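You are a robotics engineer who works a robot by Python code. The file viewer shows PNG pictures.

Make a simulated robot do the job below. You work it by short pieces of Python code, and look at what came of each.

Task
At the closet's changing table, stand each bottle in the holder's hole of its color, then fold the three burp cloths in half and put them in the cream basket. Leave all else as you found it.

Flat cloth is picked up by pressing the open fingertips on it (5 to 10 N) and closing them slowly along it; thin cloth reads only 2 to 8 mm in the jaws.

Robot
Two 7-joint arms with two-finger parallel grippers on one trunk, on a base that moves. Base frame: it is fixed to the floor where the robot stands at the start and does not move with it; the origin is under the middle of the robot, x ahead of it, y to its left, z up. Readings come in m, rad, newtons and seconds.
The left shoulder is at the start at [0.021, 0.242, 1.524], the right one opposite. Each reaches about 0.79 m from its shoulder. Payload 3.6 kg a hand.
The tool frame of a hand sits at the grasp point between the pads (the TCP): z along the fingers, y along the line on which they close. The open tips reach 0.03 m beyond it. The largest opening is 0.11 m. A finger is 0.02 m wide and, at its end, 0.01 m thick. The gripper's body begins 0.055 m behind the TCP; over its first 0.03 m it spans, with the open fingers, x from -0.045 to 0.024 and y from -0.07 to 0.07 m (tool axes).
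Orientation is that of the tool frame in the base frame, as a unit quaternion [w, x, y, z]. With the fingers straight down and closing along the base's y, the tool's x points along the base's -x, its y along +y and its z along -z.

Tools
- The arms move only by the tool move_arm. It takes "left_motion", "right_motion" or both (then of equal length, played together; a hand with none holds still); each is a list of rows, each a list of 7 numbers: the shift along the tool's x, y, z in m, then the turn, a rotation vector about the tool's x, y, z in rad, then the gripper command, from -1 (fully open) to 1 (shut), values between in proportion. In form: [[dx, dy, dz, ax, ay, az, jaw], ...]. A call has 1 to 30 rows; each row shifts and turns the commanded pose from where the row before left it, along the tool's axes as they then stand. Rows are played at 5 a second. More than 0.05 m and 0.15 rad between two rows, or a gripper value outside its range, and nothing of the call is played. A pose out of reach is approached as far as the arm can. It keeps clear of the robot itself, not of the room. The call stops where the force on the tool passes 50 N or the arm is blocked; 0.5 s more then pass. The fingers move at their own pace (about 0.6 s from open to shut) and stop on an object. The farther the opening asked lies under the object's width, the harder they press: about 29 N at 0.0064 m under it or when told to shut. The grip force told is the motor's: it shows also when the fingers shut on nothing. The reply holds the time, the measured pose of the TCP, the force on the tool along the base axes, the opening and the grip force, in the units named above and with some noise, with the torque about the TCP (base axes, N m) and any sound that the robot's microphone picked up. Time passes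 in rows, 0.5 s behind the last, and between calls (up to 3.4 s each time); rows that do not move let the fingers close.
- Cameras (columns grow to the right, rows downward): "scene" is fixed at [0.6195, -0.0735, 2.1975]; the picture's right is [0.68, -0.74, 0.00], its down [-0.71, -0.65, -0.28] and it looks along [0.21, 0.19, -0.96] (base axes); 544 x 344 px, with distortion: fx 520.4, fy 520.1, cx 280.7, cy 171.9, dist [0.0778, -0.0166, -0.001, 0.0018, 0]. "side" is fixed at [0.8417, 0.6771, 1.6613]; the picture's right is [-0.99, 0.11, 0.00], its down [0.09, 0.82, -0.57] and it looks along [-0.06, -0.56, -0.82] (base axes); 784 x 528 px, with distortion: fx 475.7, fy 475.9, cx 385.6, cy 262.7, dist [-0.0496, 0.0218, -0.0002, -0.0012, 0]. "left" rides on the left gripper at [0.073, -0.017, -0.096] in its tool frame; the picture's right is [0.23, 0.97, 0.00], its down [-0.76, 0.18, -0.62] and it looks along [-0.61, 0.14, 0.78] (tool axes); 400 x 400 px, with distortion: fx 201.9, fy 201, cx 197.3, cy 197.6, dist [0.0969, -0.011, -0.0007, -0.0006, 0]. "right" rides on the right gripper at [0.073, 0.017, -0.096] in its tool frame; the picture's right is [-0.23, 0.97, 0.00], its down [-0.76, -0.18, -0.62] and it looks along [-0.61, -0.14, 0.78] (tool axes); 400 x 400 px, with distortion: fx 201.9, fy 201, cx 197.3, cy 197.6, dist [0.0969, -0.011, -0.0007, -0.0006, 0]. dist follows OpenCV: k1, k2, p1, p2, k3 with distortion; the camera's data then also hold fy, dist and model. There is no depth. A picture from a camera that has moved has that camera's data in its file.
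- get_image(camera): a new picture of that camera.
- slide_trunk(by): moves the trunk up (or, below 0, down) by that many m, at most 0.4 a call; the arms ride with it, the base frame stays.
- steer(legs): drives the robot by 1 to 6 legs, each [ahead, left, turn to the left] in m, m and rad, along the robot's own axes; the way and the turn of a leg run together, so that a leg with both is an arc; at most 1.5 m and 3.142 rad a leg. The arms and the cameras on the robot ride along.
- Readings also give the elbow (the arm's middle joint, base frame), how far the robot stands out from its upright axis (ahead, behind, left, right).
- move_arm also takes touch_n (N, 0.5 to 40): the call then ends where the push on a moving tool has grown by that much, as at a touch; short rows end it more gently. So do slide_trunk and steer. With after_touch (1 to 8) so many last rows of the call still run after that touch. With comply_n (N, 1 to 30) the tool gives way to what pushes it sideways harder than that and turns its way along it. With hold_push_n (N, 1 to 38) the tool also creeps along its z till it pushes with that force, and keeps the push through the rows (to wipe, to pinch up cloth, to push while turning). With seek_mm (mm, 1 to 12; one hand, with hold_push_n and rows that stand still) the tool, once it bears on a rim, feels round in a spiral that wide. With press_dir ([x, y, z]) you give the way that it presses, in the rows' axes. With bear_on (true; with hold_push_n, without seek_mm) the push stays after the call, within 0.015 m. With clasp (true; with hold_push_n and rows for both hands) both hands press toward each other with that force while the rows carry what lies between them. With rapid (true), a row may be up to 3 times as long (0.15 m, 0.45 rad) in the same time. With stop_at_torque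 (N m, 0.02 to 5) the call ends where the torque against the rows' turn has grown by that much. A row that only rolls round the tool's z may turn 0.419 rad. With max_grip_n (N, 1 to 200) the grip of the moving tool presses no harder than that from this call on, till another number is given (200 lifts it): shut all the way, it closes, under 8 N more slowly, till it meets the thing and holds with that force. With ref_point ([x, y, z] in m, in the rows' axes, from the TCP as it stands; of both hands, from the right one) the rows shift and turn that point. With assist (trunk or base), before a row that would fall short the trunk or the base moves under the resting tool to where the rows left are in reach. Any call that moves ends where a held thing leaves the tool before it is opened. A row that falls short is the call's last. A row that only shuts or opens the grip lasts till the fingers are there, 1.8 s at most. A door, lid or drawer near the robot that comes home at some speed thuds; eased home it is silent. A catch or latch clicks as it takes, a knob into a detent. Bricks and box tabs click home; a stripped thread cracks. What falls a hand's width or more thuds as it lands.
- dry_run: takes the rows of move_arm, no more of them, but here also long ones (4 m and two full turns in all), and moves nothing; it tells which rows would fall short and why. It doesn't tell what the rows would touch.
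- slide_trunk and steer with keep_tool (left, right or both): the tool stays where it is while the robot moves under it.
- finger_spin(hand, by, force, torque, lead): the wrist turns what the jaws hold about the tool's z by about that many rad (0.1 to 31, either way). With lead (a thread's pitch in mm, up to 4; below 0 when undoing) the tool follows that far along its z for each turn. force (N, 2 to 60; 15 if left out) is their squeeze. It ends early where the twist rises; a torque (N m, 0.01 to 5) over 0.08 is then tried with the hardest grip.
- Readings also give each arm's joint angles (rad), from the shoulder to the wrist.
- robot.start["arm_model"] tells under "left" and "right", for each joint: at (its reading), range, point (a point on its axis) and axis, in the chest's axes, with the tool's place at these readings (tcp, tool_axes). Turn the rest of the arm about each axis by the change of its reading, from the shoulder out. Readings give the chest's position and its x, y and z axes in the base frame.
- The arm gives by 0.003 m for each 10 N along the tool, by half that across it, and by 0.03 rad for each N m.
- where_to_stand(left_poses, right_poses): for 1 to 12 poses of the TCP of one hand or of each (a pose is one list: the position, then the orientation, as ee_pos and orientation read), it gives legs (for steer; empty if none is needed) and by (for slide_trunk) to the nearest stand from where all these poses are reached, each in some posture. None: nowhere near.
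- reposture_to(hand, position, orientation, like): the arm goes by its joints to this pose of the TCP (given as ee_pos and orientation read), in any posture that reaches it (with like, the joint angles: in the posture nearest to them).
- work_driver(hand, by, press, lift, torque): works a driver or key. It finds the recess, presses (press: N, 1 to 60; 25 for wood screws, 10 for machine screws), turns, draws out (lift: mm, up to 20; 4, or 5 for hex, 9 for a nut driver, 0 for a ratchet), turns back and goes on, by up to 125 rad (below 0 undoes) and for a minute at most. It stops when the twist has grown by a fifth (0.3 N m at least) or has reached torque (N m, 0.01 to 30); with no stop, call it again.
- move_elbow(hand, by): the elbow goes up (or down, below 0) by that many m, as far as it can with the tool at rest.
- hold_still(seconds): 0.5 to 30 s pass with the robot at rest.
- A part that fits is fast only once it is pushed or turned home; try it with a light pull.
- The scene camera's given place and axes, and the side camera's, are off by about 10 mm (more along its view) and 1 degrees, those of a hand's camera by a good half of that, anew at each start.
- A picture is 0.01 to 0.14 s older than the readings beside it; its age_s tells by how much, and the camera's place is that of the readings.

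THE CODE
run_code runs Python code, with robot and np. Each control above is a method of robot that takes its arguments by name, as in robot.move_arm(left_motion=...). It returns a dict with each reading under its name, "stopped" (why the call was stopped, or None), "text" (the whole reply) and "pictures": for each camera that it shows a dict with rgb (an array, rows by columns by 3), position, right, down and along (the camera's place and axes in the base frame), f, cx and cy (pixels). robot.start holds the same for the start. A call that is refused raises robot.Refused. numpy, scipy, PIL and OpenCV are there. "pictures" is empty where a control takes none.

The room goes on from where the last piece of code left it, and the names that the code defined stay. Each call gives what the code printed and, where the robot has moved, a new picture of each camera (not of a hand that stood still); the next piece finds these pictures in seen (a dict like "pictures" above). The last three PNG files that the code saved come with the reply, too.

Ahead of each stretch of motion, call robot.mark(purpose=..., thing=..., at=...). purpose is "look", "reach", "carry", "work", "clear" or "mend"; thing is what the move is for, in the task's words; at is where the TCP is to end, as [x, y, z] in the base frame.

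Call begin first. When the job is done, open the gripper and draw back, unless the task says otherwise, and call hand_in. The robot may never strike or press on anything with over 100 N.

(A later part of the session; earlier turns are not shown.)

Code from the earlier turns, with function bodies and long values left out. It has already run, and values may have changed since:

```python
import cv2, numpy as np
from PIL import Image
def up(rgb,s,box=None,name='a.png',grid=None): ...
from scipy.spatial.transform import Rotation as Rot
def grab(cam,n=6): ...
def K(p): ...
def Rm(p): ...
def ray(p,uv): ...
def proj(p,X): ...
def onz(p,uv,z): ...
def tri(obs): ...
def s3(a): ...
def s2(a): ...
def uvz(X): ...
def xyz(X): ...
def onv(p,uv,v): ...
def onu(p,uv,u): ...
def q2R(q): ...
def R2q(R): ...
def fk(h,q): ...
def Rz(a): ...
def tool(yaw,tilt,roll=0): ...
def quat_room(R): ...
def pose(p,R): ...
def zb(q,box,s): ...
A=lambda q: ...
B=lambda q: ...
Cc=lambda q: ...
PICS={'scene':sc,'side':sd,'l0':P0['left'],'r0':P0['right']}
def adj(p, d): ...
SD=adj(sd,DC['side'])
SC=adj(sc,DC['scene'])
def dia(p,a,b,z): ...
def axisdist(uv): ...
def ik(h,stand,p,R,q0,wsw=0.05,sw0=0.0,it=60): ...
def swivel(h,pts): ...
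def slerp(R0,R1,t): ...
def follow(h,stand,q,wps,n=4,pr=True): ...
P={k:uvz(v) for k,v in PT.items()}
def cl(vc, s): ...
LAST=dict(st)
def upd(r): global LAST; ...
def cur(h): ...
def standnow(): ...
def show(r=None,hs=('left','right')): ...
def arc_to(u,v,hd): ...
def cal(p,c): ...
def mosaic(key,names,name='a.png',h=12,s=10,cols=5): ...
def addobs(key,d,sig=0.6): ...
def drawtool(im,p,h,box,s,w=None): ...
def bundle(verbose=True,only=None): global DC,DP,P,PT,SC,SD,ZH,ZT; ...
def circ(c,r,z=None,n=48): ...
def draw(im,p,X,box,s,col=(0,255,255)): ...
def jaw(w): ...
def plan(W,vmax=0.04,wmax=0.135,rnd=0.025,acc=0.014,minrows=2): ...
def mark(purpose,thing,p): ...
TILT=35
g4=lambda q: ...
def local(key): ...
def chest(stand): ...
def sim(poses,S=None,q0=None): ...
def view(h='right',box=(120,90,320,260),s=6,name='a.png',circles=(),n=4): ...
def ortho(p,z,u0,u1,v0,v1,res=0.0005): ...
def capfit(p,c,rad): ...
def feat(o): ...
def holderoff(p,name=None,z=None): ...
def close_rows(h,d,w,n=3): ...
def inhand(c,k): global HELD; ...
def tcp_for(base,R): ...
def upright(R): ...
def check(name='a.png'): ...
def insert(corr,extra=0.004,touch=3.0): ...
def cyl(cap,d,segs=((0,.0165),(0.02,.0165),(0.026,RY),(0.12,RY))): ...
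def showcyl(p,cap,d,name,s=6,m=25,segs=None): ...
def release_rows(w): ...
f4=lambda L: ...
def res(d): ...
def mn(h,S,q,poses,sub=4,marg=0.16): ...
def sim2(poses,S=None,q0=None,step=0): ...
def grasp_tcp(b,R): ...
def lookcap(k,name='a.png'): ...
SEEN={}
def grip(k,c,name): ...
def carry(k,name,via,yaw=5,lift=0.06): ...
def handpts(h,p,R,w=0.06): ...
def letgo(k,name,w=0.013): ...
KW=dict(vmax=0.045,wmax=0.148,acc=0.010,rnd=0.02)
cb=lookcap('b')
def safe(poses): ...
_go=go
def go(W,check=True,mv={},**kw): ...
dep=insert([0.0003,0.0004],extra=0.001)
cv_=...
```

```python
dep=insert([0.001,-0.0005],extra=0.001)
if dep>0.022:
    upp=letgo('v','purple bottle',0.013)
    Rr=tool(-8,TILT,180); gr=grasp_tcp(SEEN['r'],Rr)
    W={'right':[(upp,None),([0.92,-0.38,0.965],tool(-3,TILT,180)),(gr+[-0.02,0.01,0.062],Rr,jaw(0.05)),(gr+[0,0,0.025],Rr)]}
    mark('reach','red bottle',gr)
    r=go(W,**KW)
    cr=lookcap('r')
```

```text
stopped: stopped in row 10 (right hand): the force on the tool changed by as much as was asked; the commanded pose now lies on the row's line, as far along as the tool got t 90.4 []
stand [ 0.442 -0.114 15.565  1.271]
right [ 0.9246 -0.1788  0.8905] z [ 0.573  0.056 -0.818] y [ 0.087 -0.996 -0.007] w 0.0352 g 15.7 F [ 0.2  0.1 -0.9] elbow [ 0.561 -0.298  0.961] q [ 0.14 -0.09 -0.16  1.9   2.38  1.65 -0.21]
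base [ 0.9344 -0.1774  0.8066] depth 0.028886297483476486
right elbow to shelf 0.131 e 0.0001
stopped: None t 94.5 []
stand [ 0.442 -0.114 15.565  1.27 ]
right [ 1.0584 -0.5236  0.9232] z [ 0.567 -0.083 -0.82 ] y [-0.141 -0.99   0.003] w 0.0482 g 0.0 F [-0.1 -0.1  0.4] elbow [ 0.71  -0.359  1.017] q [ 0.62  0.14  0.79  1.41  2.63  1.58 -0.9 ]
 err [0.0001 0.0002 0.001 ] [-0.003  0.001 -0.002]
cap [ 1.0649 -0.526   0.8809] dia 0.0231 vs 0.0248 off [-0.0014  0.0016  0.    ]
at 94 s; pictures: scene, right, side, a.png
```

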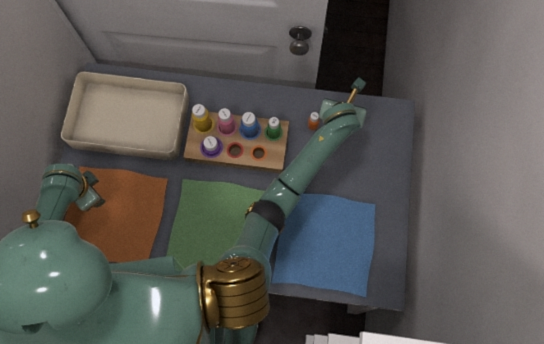

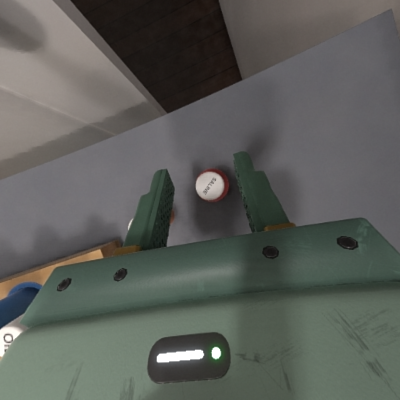

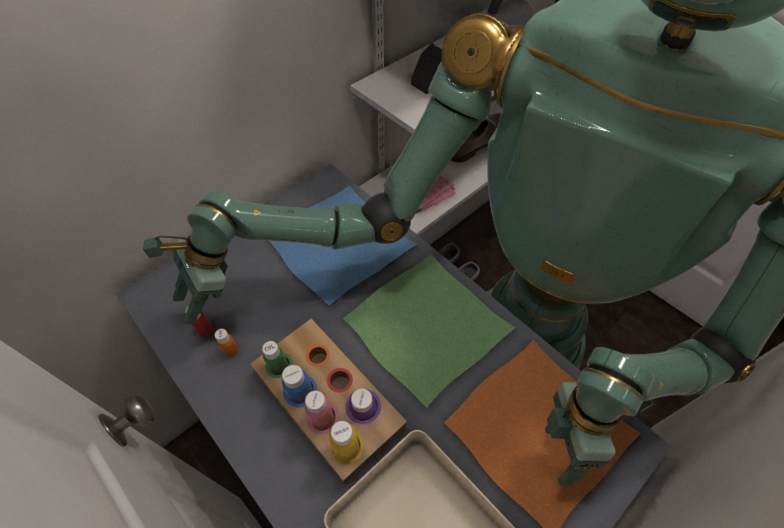

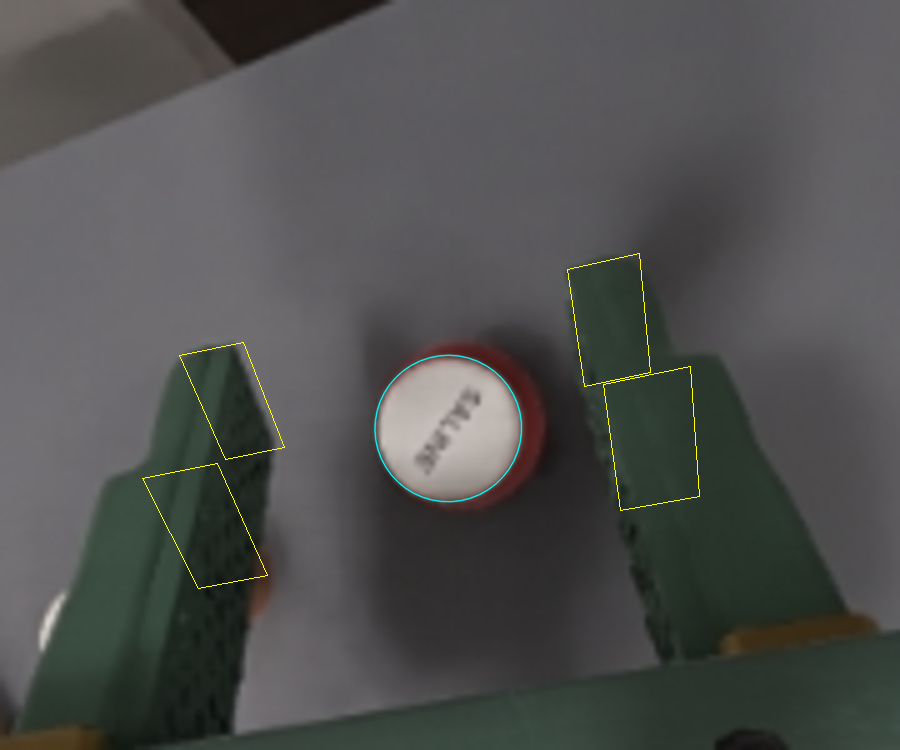

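```python
if grip('r',cr,'red bottle'):
    carry('r','red bottle',[(0.93,-0.45,0.5),(0.92,-0.33,1)],yaw=3)
    off,base,dc=check()
```

```text
stopped: None t 97.6 []
stand [ 0.442 -0.114 15.565  1.27 ]
right [ 1.0543 -0.5242  0.8971] z [ 0.567 -0.083 -0.82 ] y [-0.141 -0.99   0.003] w 0.0227 g 16.0 F [ 0.7 -0.2  1.4] elbow [ 0.707 -0.351  1.014] q [ 0.62  0.11  0.85  1.37  2.66  1.49 -0.92]
cap moved [0.     0.0021 0.    ]
right 15 rows e 0.0000 sw -23.0 -13.0 elbow min [ 0.557 -0.356  0.964] max [ 0.711 -0.258  1.018] q end [ 0.16 -0.24  0.12  2.11  2.28  1.85 -0.63]
right elbow to shelf 0.213 e 0.0000
stopped: None t 101.1 []
stand [ 0.442 -0.114 15.565  1.271]
right [ 0.9218 -0.2446  0.9447] z [ 0.574  0.03  -0.818] y [ 0.058 -0.998  0.003] w 0.0227 g 16.2 F [ 0.  -0.1 -0.4] elbow [ 0.565 -0.306  0.961] q [ 0.14 -0.08  0.01  2.12  2.34  1.91 -0.49]
 err [-0.0017 -0.0004 -0.    ] [-0.    -0.003  0.005]
holder off [ 0.0009  0.0002 -0.    ] 11258 cap seen-held [0.0005 0.0015 0.    ] 0.0222 base [ 0.9328 -0.2442  0.8465] hole-base [ 0.0017  0.0013 -0.011 ]
at 101 s; pictures: scene, right, side, b.png, a.png, c.png
```

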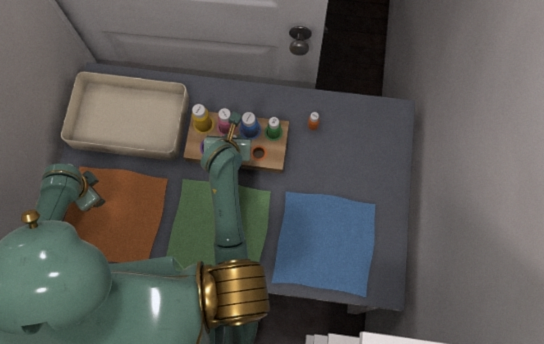

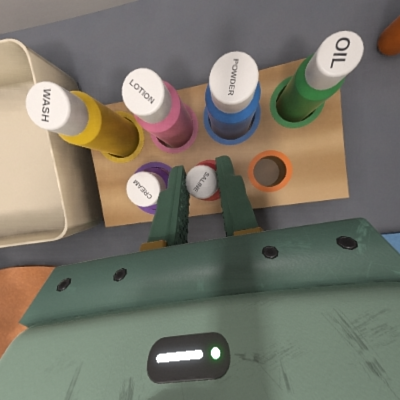

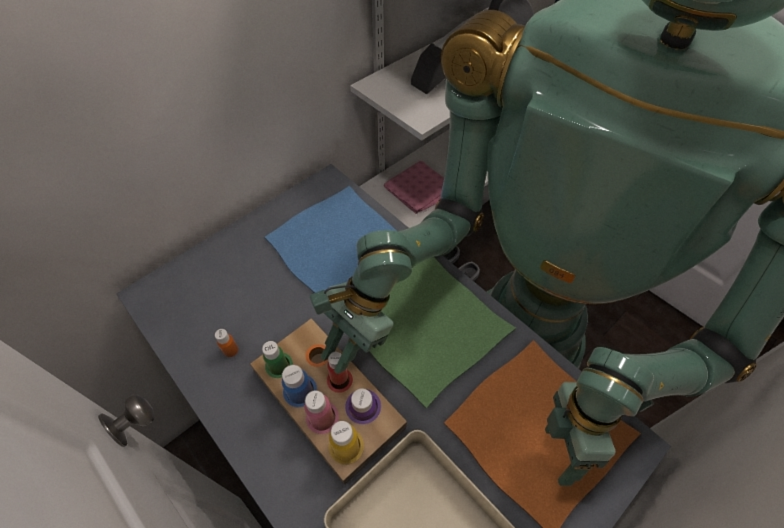

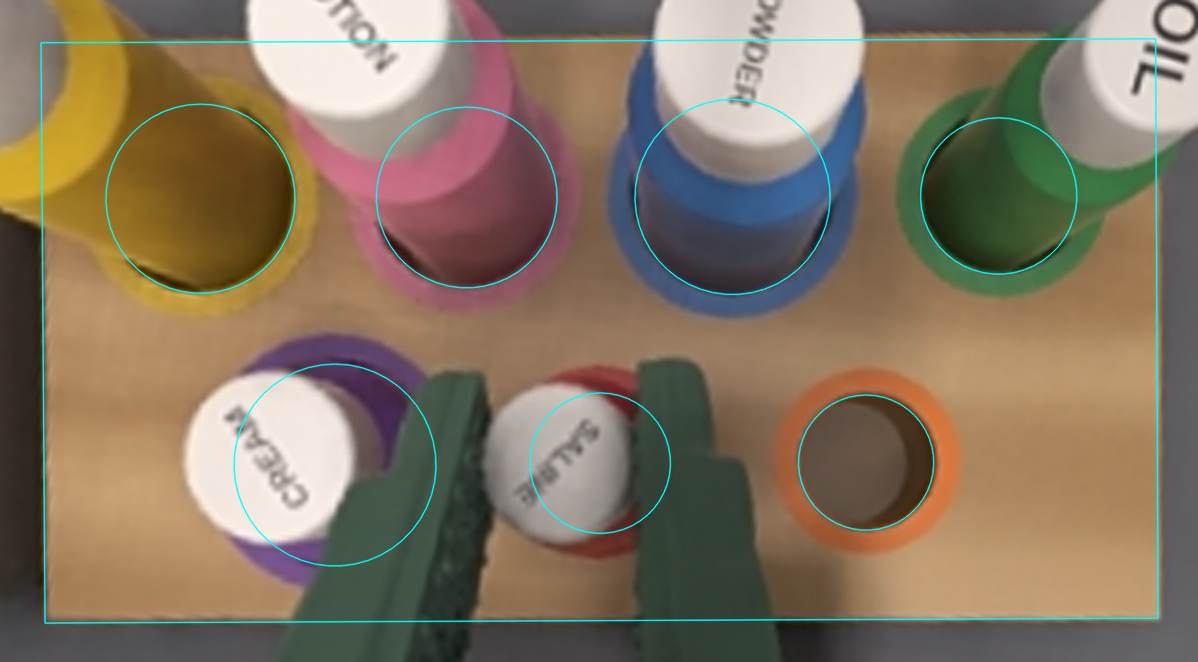

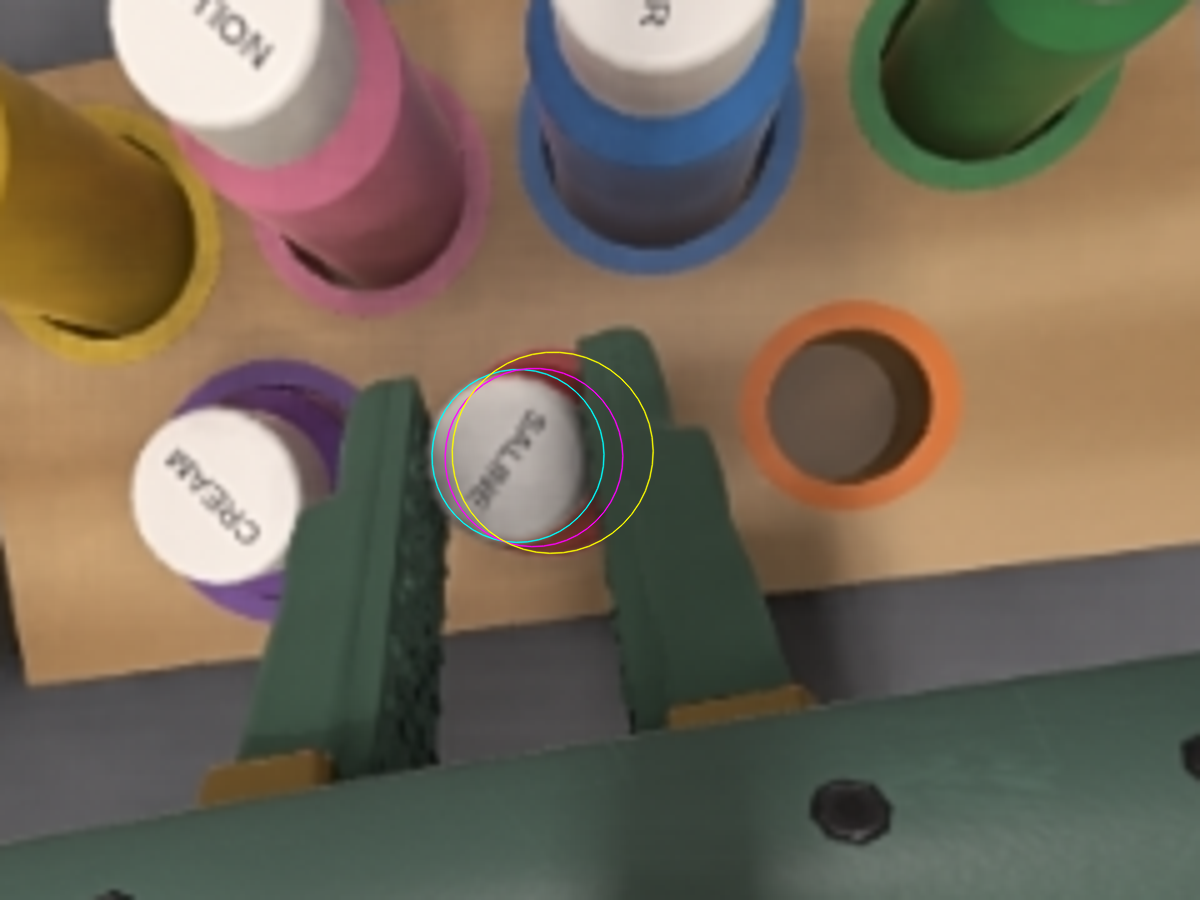

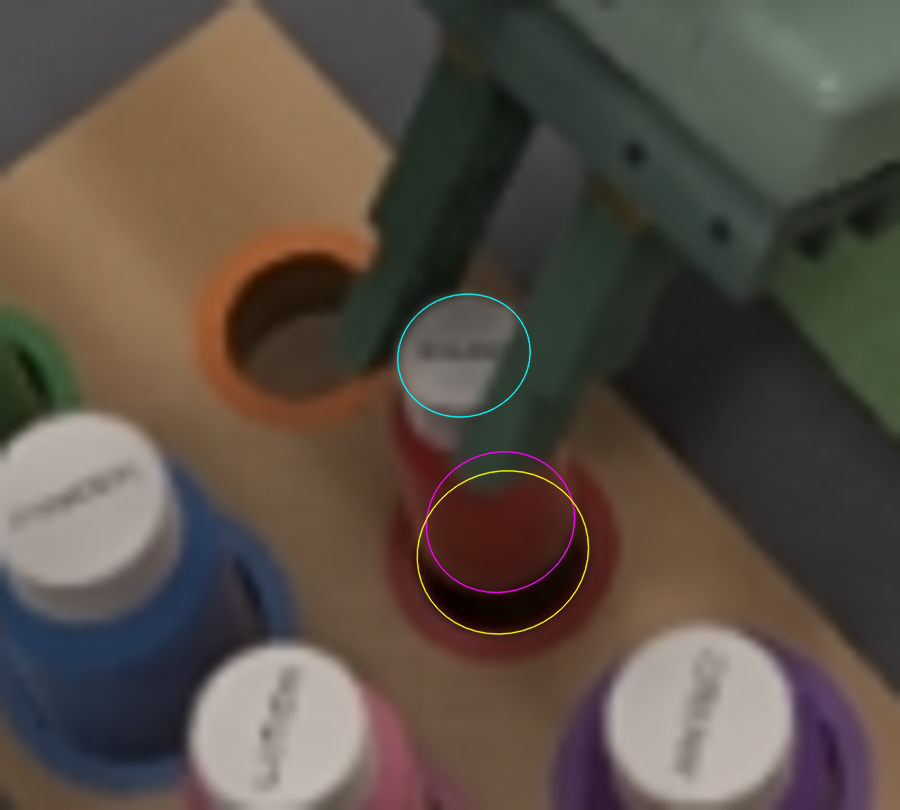

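```python
dep=insert([0.0016,0.0011],extra=0.001)
if dep>0.022:
    upp=letgo('r','red bottle',0.013)
    Ro=tool(3,TILT,180); go_=grasp_tcp(P['Bo']+[-0.001,0.002,0],Ro)
    W={'right':[(upp,None),([0.93,-0.41,0.965],Ro),(go_+[-0.015,0.0,0.062],Ro,jaw(0.048)),(go_+[0,0,0.025],Ro)]}
    mark('reach','orange bottle',go_)
    r=go(W,**KW)
    co=lookcap('o')
```

```text
stopped: stopped in row 10 (right hand): the force on the tool changed by as much as was asked; the commanded pose now lies on the row's line, as far along as the tool got t 103.8 []
stand [ 0.442 -0.114 15.565  1.27 ]
right [ 0.9238 -0.2435  0.9066] z [ 0.574  0.03  -0.818] y [ 0.058 -0.998  0.003] w 0.0227 g 15.5 F [ 0.   0.  -0.5] elbow [ 0.551 -0.309  0.958] q [ 0.1  -0.08  0.01  2.02  2.43  1.72 -0.39]
base [ 0.9348 -0.243   0.8084] depth 0.027036067567867694
right elbow to shelf 0.144 e 0.0000
stopped: None t 107.3 []
stand [ 0.442 -0.114 15.565  1.27 ]
right [ 1.0392 -0.4491  0.9125] z [ 0.574  0.03  -0.819] y [ 0.051 -0.999 -0.002] w 0.0467 g 0.0 F [-0.  -0.2  0.1] elbow [ 0.68  -0.326  0.998] q [ 0.53  0.02  0.72  1.57  2.66  1.66 -1.03]
 err [0.0001 0.0002 0.0002] [ 0.002 -0.001 -0.002]
cap [ 1.0491 -0.4497  0.871 ] dia 0.0217 vs 0.0234 off [-0.001  0.001  0.   ]
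at 107 s; pictures: scene, right, side, a.png
```

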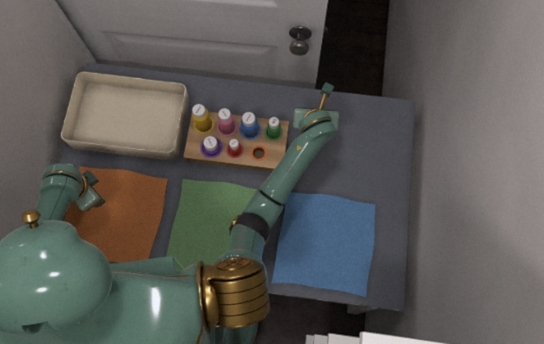

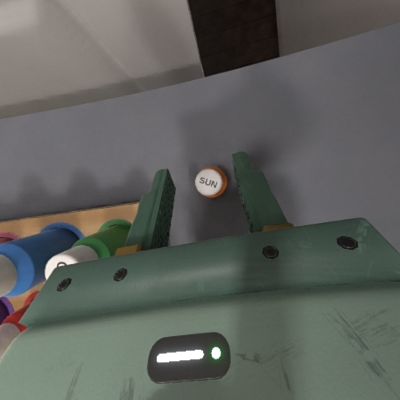

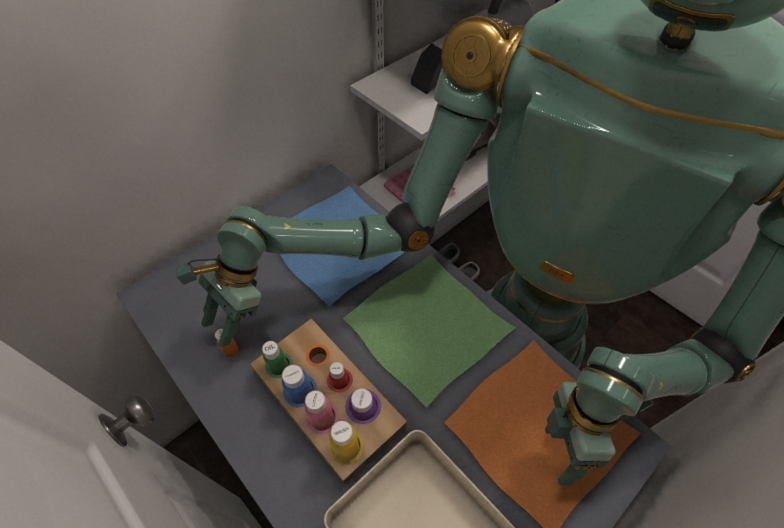

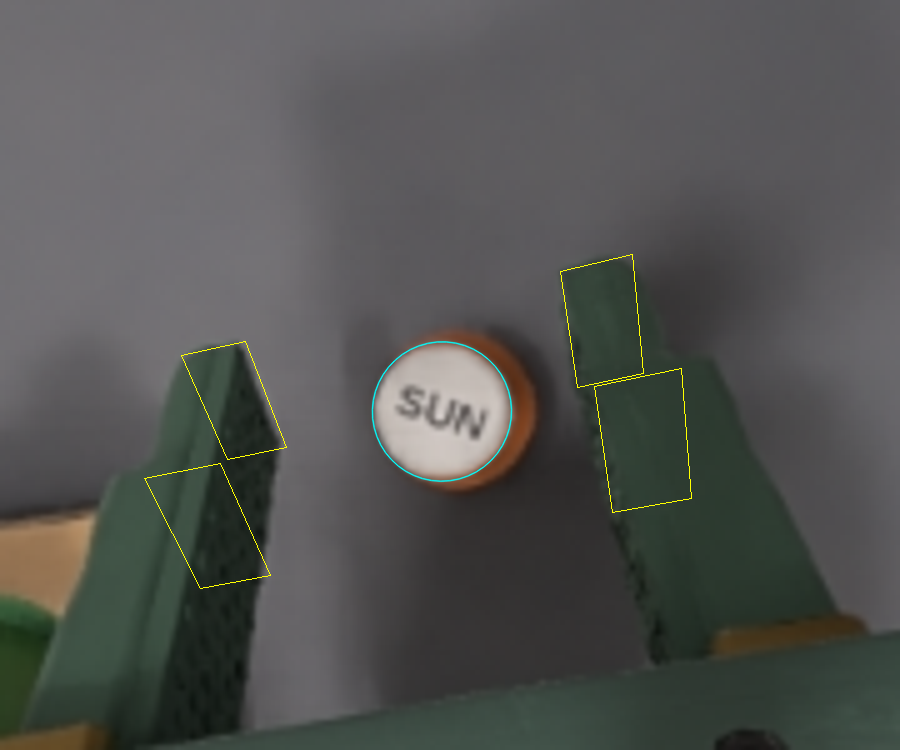

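```python
if grip('o',co+[0,0.0008,0],'orange bottle'):
    carry('o','orange bottle',[(0.93,-0.43,0.7),(0.922,-0.36,1)],yaw=3)
    off,base,dc=check()
```

```text
stopped: None t 109.7 []
stand [ 0.442 -0.114 15.565  1.27 ]
right [ 1.039  -0.4503  0.8871] z [ 0.573  0.028 -0.819] y [ 0.049 -0.999 -0.   ] w 0.0213 g 16.3 F [ 1.  -0.3  1.2] elbow [ 0.677 -0.322  0.996] q [ 0.52  0.    0.75  1.51  2.7   1.56 -1.03]
cap moved [0.0005 0.001  0.    ]
right 12 rows e 0.0000 sw -21.0 -13.0 elbow min [ 0.559 -0.33   0.962] max [ 0.683 -0.264  0.998] q end [ 0.17 -0.24  0.35  2.13  2.42  1.84 -0.82]
right elbow to shelf 0.212 e 0.0000
stopped: None t 112.7 []
stand [ 0.442 -0.114 15.565  1.27 ]
right [ 0.9241 -0.3106  0.9347] z [ 0.572  0.03  -0.82 ] y [ 0.052 -0.999  0.   ] w 0.0212 g 16.2 F [ 0.2 -0.  -0.2] elbow [ 0.557 -0.313  0.959] q [ 0.12 -0.08  0.24  2.13  2.49  1.86 -0.66]
 err [-0.0001  0.0006 -0.0001] [-0.     0.001 -0.   ]
holder off [ 0.0006  0.0008 -0.    ] 10594 cap seen-held [0.0012 0.0012 0.    ] 0.0201 base [ 0.9341 -0.3097  0.8465] hole-base [ 0.0001  0.001  -0.0109]
at 113 s; pictures: scene, right, side, b.png, a.png, c.png
```

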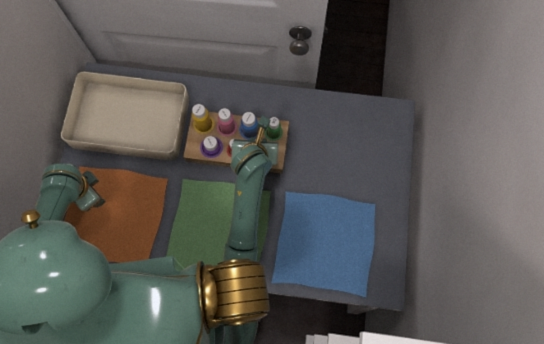

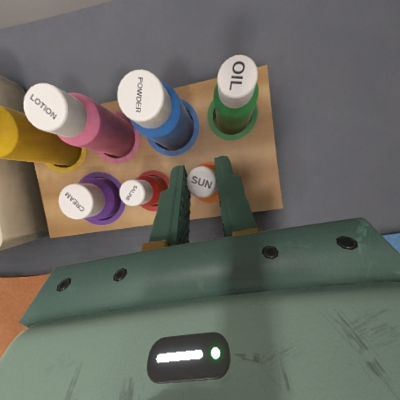

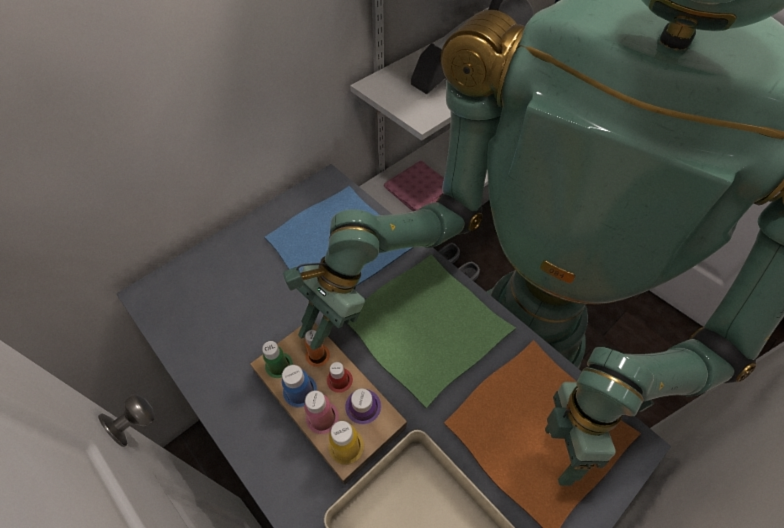

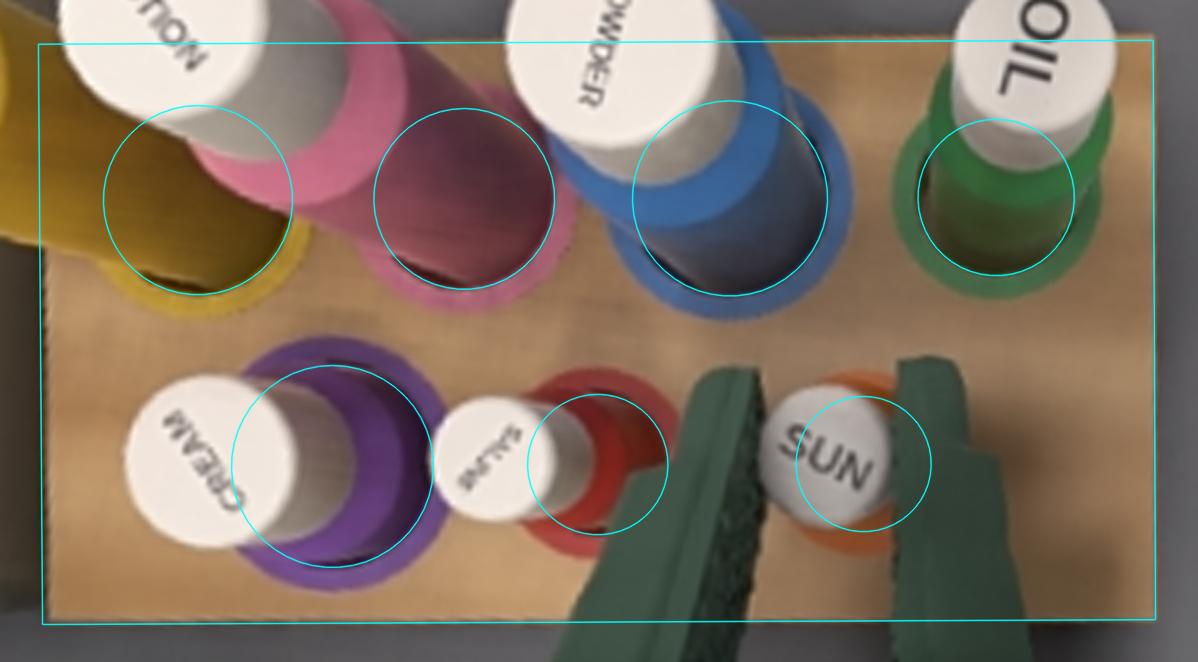

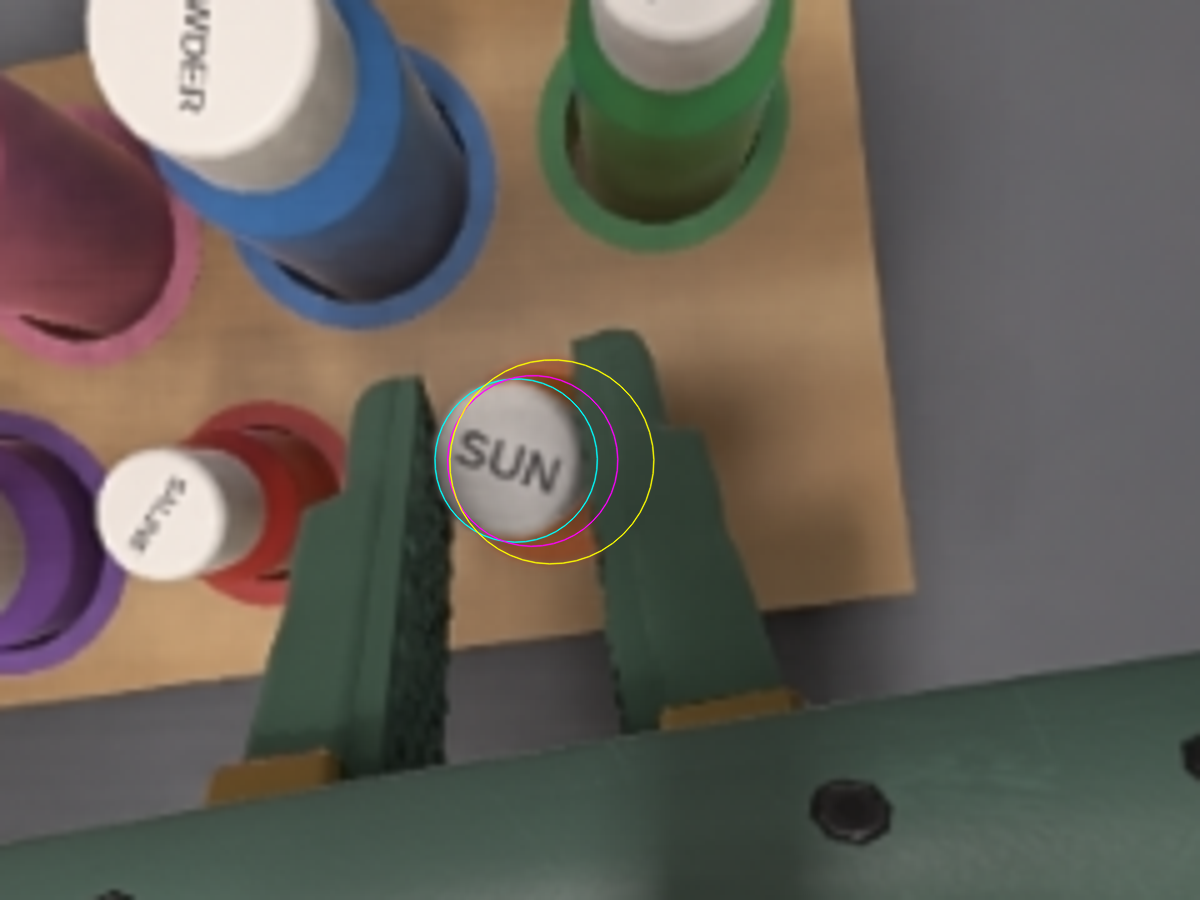

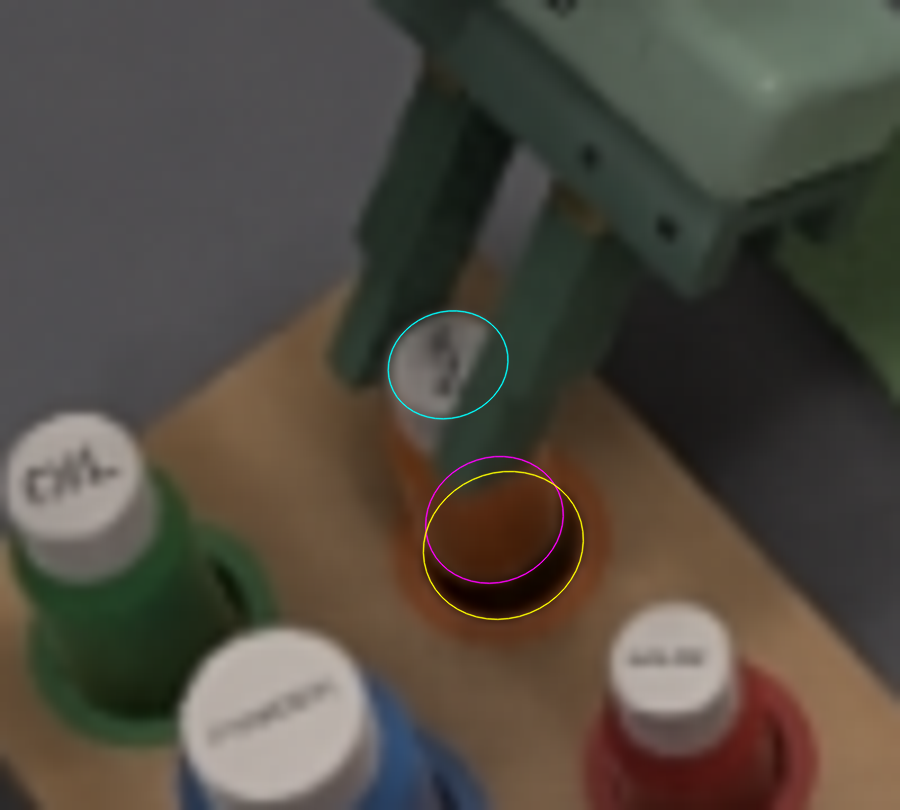

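```python
dep=insert([0.0001,0.0008],extra=0.001)
o,UU,VV=ortho(SC,ZT+0.002,0.53,1.19,-0.76,0.29,0.001)
im=cv2.resize(o,None,fx=1.5,fy=1.5,interpolation=cv2.INTER_CUBIC)
for u in np.arange(0.6,1.19,0.1): y=int((1.19-u)*1500); cv2.line(im,(0,y),(im.shape[1],y),(255,255,255),1); cv2.putText(im,'%.1f'%u,(2,y-2),0,0.5,(255,255,0),1)
for v in np.arange(-0.7,0.29,0.1): x=int((0.29-v)*1500); cv2.line(im,(x,0),(x,im.shape[0]),(255,255,255),1); cv2.putText(im,'%.1f'%v,(x+2,14),0,0.5,(255,255,0),1)
Image.fromarray(im).save('a.png')
f=o.astype(float); CL={}
for n,m in {'or':(f[...,0]>1.35*f[...,1]),'gr':(f[...,1]>1.15*f[...,2])&(f[...,1]>1.1*f[...,0]),'bl':(f[...,2]>1.5*f[...,0])}.items():
    m=m&(UU<0.86)&(VV>-0.658); CL[n]=np.array([UU[m].mean(),VV[m].mean()]); print(n,CL[n],m.sum()*1e-6,UU[m].min(),UU[m].max(),VV[m].min(),VV[m].max())
R2=adj(PICS['r2'],DC['right']+DP['r2']);L2=cal(PICS['l2'],'left');R3=adj(PICS['r3'],DC['right']+DP['r3'])
for q in [((517,455),(834,862)),((552,256),(651,1040))]:
    X,e=tri([(SC,s3(q[0])),(SD,s2(q[1]))]);print(uvz(X),e)
zr=0.864
print('rim',uvz(onz(SC,[s3(q) for q in [(187,400),(200,412),(510,458),(528,445),(559,270),(545,251),(245,215),(231,228)]],zr)))
print('rim r3',uvz(onz(R3,[s3(q) for q in [(143,550),(156,780),(175,800),(165,533),(500,522),(548,560),(548,720)]],zr)))
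print('floor r3',uvz(onz(R3,[s3(q) for q in [(215,545),(222,762),(300,540)]],ZT+0.004)))
```

```text
stopped: stopped in row 10 (right hand): the force on the tool changed by as much as was asked; the commanded pose now lies on the row's line, as far along as the tool got t 115.4 []
stand [ 0.442 -0.114 15.565  1.27 ]
right [ 0.9245 -0.3105  0.8976] z [ 0.573  0.031 -0.819] y [ 0.054 -0.999 -0.001] w 0.0212 g 16.2 F [-0.1  0.1 -0.1] elbow [ 0.543 -0.321  0.956] q [ 0.07 -0.07  0.22  2.05  2.58  1.68 -0.55]
base [ 0.9347 -0.3095  0.8094] depth 0.026056115509216826
or [0.7044 0.0459] 0.06806999999999999 0.5310000000000725 0.8470000000000377 -0.6400000000000008 0.1919999999999999
gr [ 0.7165 -0.2301] 0.063958 0.5840000000000667 0.8480000000000376 -0.3610000000000006 -0.09900000000000037
bl [ 0.7174 -0.5223] 0.062361 0.5860000000000665 0.8470000000000377 -0.6520000000000008 -0.3920000000000006
[ 0.8979 -0.0769  0.8594] [np.float64(0.00046416107957999867), np.float64(0.0004641610795797299)]
[ 1.0964 -0.0731  0.8628] [np.float64(0.0010456018649624183), np.float64(0.0010456018649622298)]
rim [[ 0.9094  0.2256  0.864 ]
 [ 0.8996  0.2113  0.864 ]
 [ 0.893  -0.0727  0.864 ]
 [ 0.9075 -0.0865  0.864 ]
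 [ 1.0833 -0.0832  0.864 ]
 [ 1.1008 -0.0667  0.864 ]
 [ 1.0987  0.2177  0.864 ]
 [ 1.0837  0.2273  0.864 ]]
rim r3 [[ 1.0866  0.2254  0.864 ]
 [ 0.9079  0.2277  0.864 ]
 [ 0.8922  0.2131  0.864 ]
 [ 1.0991  0.207   0.864 ]
 [ 1.102  -0.0507  0.864 ]
 [ 1.0737 -0.0853  0.864 ]
 [ 0.9559 -0.0819  0.864 ]]
floor r3 [[1.0908 0.2181 0.8029]
 [0.8996 0.2241 0.8029]
 [1.0938 0.1423 0.8029]]
at 115 s; pictures: scene, right, side, a.png
```

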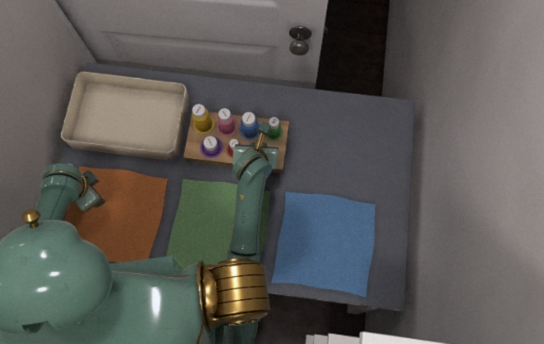

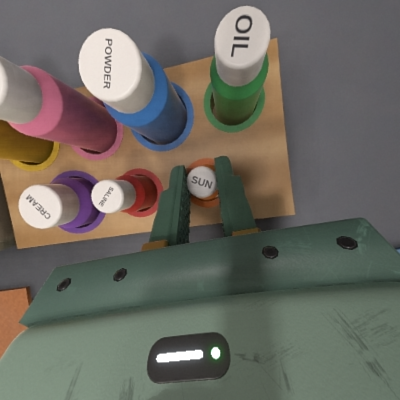

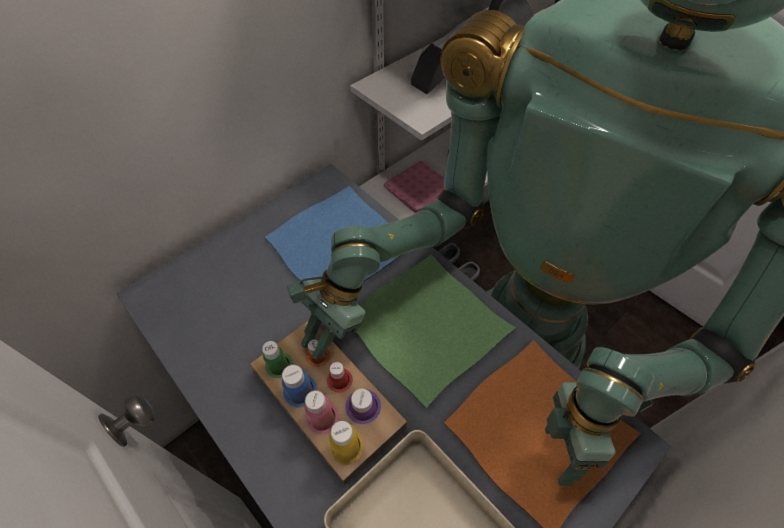

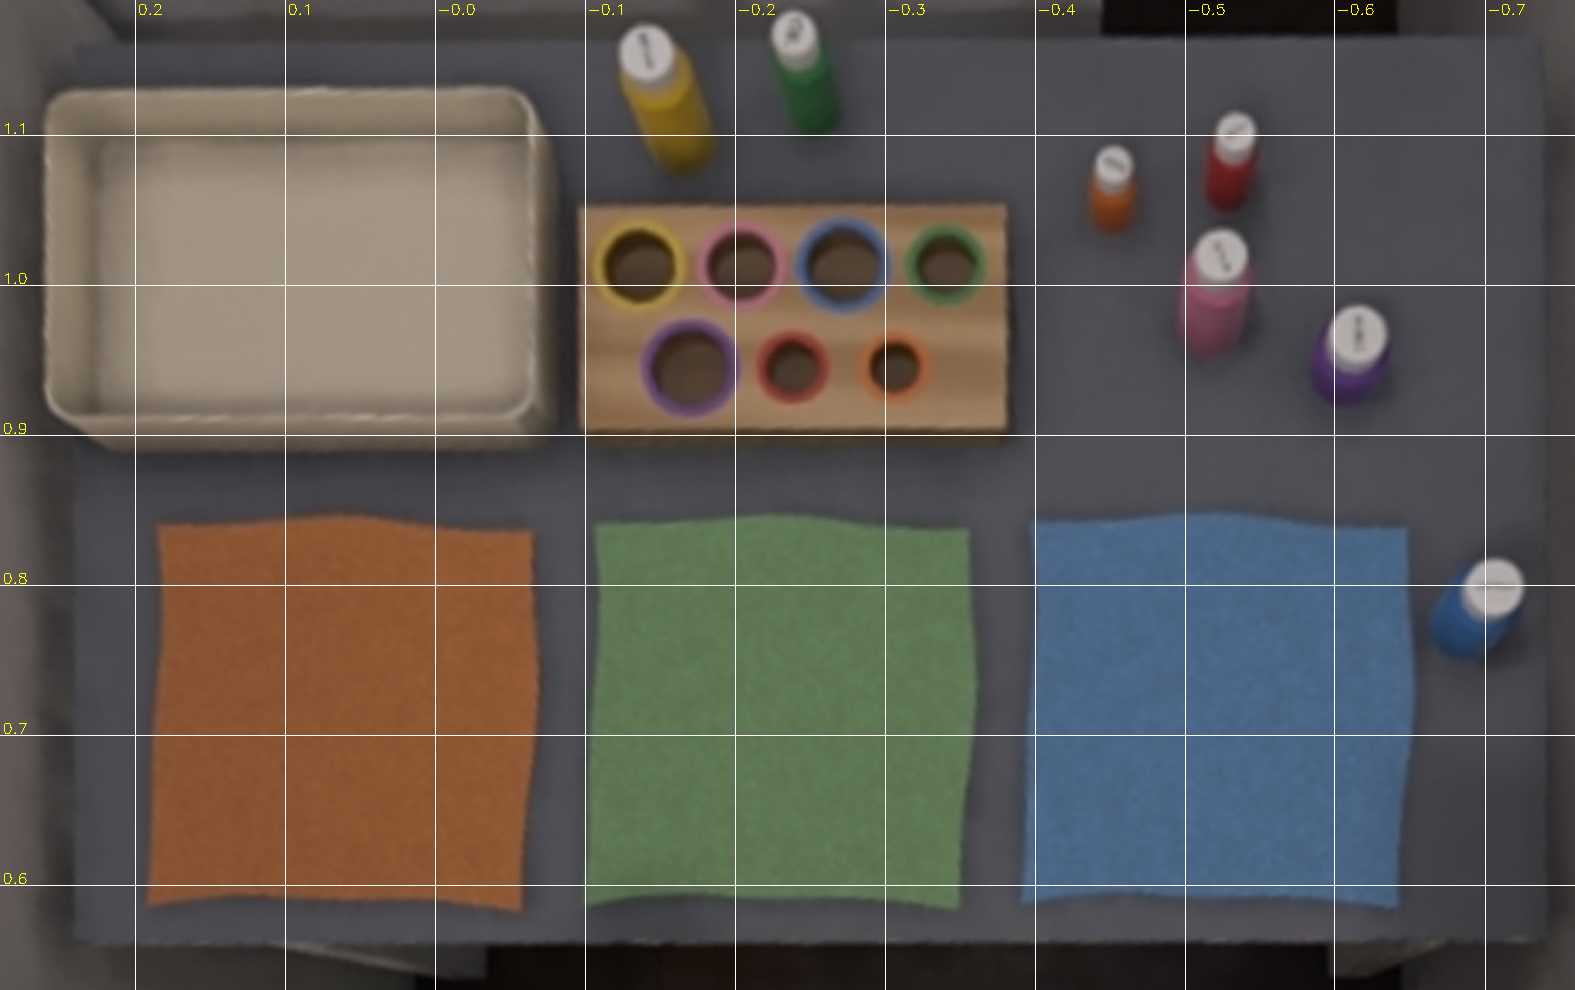

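```python
print('wall',uvz(onz(cal(PICS['l0'],'left'),[s3((888,10)),s3((895,160)),s3((912,420))],0.0)))
def tip(u,v,z,tilt,roll=-90,yaw=0):
    R=tool(yaw,tilt,roll); return (np.array([u,v,z])-0.03*R[:,2],R)
def dense(start,wps,step=0.025,astep=0.12):
    p0,R0=start; out=[]
    for w in wps:
        p,R=w[:2]; n=int(max(1,np.ceil(max(np.linalg.norm(p-p0)/step,np.linalg.norm(Rot.from_matrix(R0.T@R).as_rotvec())/astep))))
        out.append([(p0+(p-p0)*i/n,slerp(R0,R,i/n)) for i in range(1,n+1)]); p0,R0=p,R
    return out
def longrows(start,wps,dz=0):
    p0,R0=start; rows=[]
    for w in wps:
        p,R=w[:2]; p=p+[0,0,dz]; rows.append([float(x) for x in np.r_[R0.T@(p-p0),Rot.from_matrix(R0.T@R).as_rotvec(),0]]); p0,R0=p,R
    return rows
def trace(h,S,wps,q=None,start=None,names=None):
    q=np.array(LAST[h+'_joint angles']) if q is None else q
    if start is None:
        c,Rc=chest(S); t,T,_,_=fk(h,q); start=(Rc@t+c,Rc@T)
    for i,seg in enumerate(dense(start,wps)):
        o=mn(h,S,q,seg,sub=2); q=o[-1,5:]
        print(h[0],i+1,'e %.3f'%o[:,0].max(),'sw %4.0f'%o[-1,1],'elbow',o[-1,2:5].round(3),'v range',o[:,3].min().round(3),o[:,3].max().round(3),'q',q.round(2))
    return q
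SEP=0.088; VB=0.072
def cycle(vc,s,first=False):
    v=vc+s*SEP; vb=VB+s*SEP
    w=[tip(0.716,v,0.83,0),tip(0.714,v,0.801,0),tip(0.73,v,0.87,5)]
    if abs(vc-VB)>0.1: w+=[tip(0.77,v+0.08,0.92,15),tip(0.82,vb-0.03,0.96,30)]
    else: w+=[tip(0.78,vb,0.93,20)]
    w+=[tip(0.88,vb,0.995,42),tip(1.05,vb,0.99,58),tip(1.06,vb,0.91,55),tip(0.96,vb,0.82,28),tip(0.95,vb,0.90,28),tip(0.82,vb,0.89,15)]
    return w
WR=[(cur('right')[0]+[-0.02,0,0.05],cur('right')[1]),tip(0.80,-0.15,0.89,18,-135)]+cycle(0.061,-1)+cycle(-0.23,-1)
WL=[tip(0.75,0.12,0.87,10,0),tip(0.74,0.13,0.86,5,-45)]+cycle(0.061,1)+cycle(-0.23,1)
trace('right',None,WR);trace('left',None,WL)
print(len(WR),robot.dry_run(right_motion=longrows(cur('right'),WR),left_motion=longrows(cur('left'),WL))['text'])
```

```text
wall [[0.4137 0.267  0.    ]
 [0.5798 0.266  0.    ]
 [1.0139 0.2644 0.    ]]
r 1 e 0.000 sw   -1 elbow [ 0.547 -0.337  0.956] v range -0.337 -0.325 q [ 0.07 -0.01  0.18  2.22  2.48  1.94 -0.61]
r 2 e 0.000 sw  -14 elbow [ 0.503 -0.265  0.965] v range -0.317 -0.265 q [-0.01 -0.23 -0.34  2.18  1.83  2.36  0.28]
r 3 e 0.000 sw   -7 elbow [ 0.54  -0.243  0.971] v range -0.263 -0.243 q [ 0.14 -0.24 -0.64  1.76  1.96  2.53  1.43]
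r 4 e 0.000 sw   -9 elbow [ 0.531 -0.246  0.97 ] v range -0.246 -0.244 q [ 0.11 -0.24 -0.62  1.69  2.09  2.34  1.56]
r 5 e 0.000 sw  -11 elbow [ 0.53  -0.223  0.978] v range -0.251 -0.223 q [ 0.13 -0.31 -0.62  1.85  1.7   2.66  1.22]
r 6 e 0.000 sw   -5 elbow [ 0.559 -0.214  0.984] v range -0.22 -0.214 q [ 0.24 -0.31 -0.7   1.91  1.58  2.64  1.23]
r 7 e 0.000 sw   10 elbow [ 0.626 -0.229  0.994] v range -0.229 -0.217 q [ 0.45 -0.2  -0.75  1.88  1.75  2.32  1.51]
r 8 e 0.000 sw   18 elbow [ 0.698 -0.24   1.028] v range -0.242 -0.234 q [ 0.69 -0.11 -0.63  1.4   2.16  1.56  2.03]
r 9 e 0.000 sw   18 elbow [ 0.693 -0.237  1.026] v range -0.24 -0.237 q [ 0.67 -0.13 -0.62  1.15  2.23  1.32  2.23]
r 10 e 0.000 sw   12 elbow [ 0.667 -0.235  1.011] v range -0.237 -0.235 q [ 0.58 -0.16 -0.58  1.19  2.42  1.64  1.97]
r 11 e 0.000 sw   17 elbow [ 0.685 -0.243  1.018] v range -0.243 -0.238 q [ 0.63 -0.11 -0.65  1.44  2.33  2.01  1.79]
r 12 e 0.000 sw   22 elbow [ 0.663 -0.266  0.997] v range -0.266 -0.248 q [ 0.54 -0.05 -0.84  1.72  2.22  2.51  1.69]
r 13 e 0.000 sw   35 elbow [ 0.497 -0.5    1.   ] v range -0.5 -0.289 q [-0.27  0.5  -0.17  2.33  2.7   2.33  1.45]
r 14 e 0.000 sw   31 elbow [ 0.479 -0.484  0.993] v range -0.492 -0.484 q [-0.31  0.43 -0.15  2.25  2.7   2.2   1.44]
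r 15 e 0.000 sw   38 elbow [ 0.515 -0.514  1.007] v range -0.514 -0.494 q [-0.23  0.57 -0.16  2.45  2.66  2.42  1.46]
r 16 e 0.000 sw   41 elbow [ 0.627 -0.485  1.009] v range -0.51 -0.485 q [ 0.22  0.61 -0.62  2.47  2.41  2.68  1.62]
r 17 e 0.000 sw   57 elbow [ 0.765 -0.318  1.069] v range -0.475 -0.318 q [ 0.93  0.22 -1.3   2.02  2.38  2.69  2.06]
r 18 e 0.000 sw   58 elbow [ 0.773 -0.293  1.084] v range -0.31 -0.293 q [ 1.    0.15 -1.29  1.88  2.3   2.56  2.06]
r 19 e 0.000 sw   48 elbow [ 0.76  -0.284  1.07 ] v range -0.296 -0.284 q [ 0.92  0.1  -1.04  1.4   2.42  1.72  2.28]
r 20 e 0.000 sw   45 elbow [ 0.741 -0.27   1.054] v range -0.282 -0.27 q [ 0.85  0.04 -1.02  1.15  2.47  1.45  2.44]
r 21 e 0.000 sw   35 elbow [ 0.712 -0.266  1.029] v range -0.272 -0.266 q [ 0.72 -0.   -0.92  1.19  2.7   1.66  2.2 ]
r 22 e 0.000 sw   42 elbow [ 0.74  -0.281  1.049] v range -0.281 -0.271 q [ 0.83  0.07 -0.98  1.44  2.67  2.    2.09]
r 23 e 0.000 sw   44 elbow [ 0.728 -0.295  1.034] v range -0.295 -0.286 q [ 0.77  0.11 -1.12  1.72  2.68  2.37  2.11]
l 1 e 0.000 sw    5 elbow [0.452 0.139 0.96 ] v range 0.139 0.18 q [ 0.18  0.03 -0.32  2.04  1.07 -2.54  1.09]
l 2 e 0.000 sw  -14 elbow [0.462 0.066 0.968] v range 0.066 0.128 q [ 0.14 -0.23 -0.1   1.99  0.85 -2.61  1.6 ]
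l 3 e 0.000 sw  -16 elbow [0.453 0.06  0.967] v range 0.06 0.063 q [ 0.11 -0.25 -0.01  1.94  0.77 -2.57  2.25]
l 4 e 0.000 sw  -10 elbow [0.438 0.084 0.961] v range 0.073 0.084 q [ 0.08 -0.16 -0.07  1.87  0.75 -2.4   2.24]
l 5 e 0.000 sw  -15 elbow [0.462 0.064 0.968] v range 0.064 0.072 q [ 0.14 -0.24 -0.03  2.05  0.92 -2.71  2.39]
l 6 e 0.000 sw   -9 elbow [0.479 0.093 0.968] v range 0.072 0.093 q [ 0.22 -0.16 -0.06  2.15  0.94 -2.56  2.35]
l 7 e 0.000 sw    5 elbow [0.508 0.153 0.977] v range 0.108 0.153 q [ 0.37  0.01 -0.19  2.08  0.75 -1.98  2.21]
l 8 e 0.000 sw   14 elbow [0.586 0.178 1.025] v range 0.161 0.178 q [ 0.67  0.04 -0.34  1.41  0.44 -1.11  1.97]
l 9 e 0.000 sw   16 elbow [0.591 0.175 1.027] v range 0.175 0.177 q [ 0.69  0.03 -0.39  1.14  0.38 -0.86  1.91]
l 10 e 0.000 sw   12 elbow [0.567 0.166 1.009] v range 0.166 0.174 q [ 0.59  0.01 -0.33  1.21  0.56 -1.42  2.02]
l 11 e 0.000 sw    7 elbow [0.57  0.157 1.009] v range 0.157 0.165 q [ 0.59 -0.02 -0.25  1.47  0.66 -1.79  2.13]
l 12 e 0.000 sw   -5 elbow [0.508 0.111 0.976] v range 0.111 0.151 q [ 0.33 -0.13 -0.1   1.87  0.83 -2.38  2.29]
l 13 e 0.006 sw  -12 elbow [ 0.467 -0.002  0.991] v range -0.002 0.096 q [ 0.13 -0.4  -0.77  1.55  0.63 -2.38  2.95]
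l 14 e 0.000 sw   -8 elbow [0.472 0.013 0.986] v range 0.004 0.013 q [ 0.16 -0.35 -0.81  1.48  0.62 -2.25  2.93]
l 15 e 0.012 sw  -10 elbow [ 0.47  -0.002  0.991] v range -0.002 0.005 q [ 0.15 -0.4  -0.81  1.66  0.67 -2.49  3.  ]
l 16 e 0.000 sw   -7 elbow [0.481 0.026 0.983] v range -0.001 0.026 q [ 0.2  -0.32 -0.69  1.92  0.73 -2.57  2.9 ]
l 17 e 0.000 sw   12 elbow [0.486 0.171 0.972] v range 0.04 0.171 q [ 0.32  0.1  -0.34  2.16  0.96 -2.29  2.56]
l 18 e 0.000 sw   18 elbow [0.505 0.209 0.987] v range 0.186 0.209 q [ 0.42  0.2  -0.33  2.08  0.84 -1.93  2.39]
l 19 e 0.000 sw   23 elbow [0.587 0.205 1.033] v range 0.205 0.212 q [ 0.71  0.13 -0.47  1.41  0.48 -1.09  2.1 ]
l 20 e 0.000 sw   25 elbow [0.592 0.195 1.034] v range 0.195 0.203 q [ 0.73  0.1  -0.52  1.14  0.41 -0.85  2.03]
l 21 e 0.000 sw   23 elbow [0.569 0.192 1.015] v range 0.192 0.196 q [ 0.63  0.11 -0.49  1.21  0.65 -1.39  2.12]
l 22 e 0.000 sw   19 elbow [0.57  0.194 1.017] v range 0.194 0.194 q [ 0.63  0.1  -0.41  1.47  0.78 -1.75  2.26]
l 23 e 0.000 sw   11 elbow [0.502 0.174 0.978] v range 0.174 0.193 q [ 0.37  0.09 -0.28  1.87  1.05 -2.36  2.52]
23 left hand would fall short: row 13, 14, 15, 16, 17 (row 13: the arm would meet the robot's body; short by 0.124 m and 0.087 rad; another posture of the arm reaches the last pose; with assist the robot looks for a place from which the rows are in reach)
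right hand would fall short: row 3 (row 3: the arm would meet the robot's body; short by 0.052 m and 0.279 rad; another posture of the arm reaches the last pose; with assist the robot looks for a place from which the rows are in reach)
at 115 s; pictures: scene, side
```

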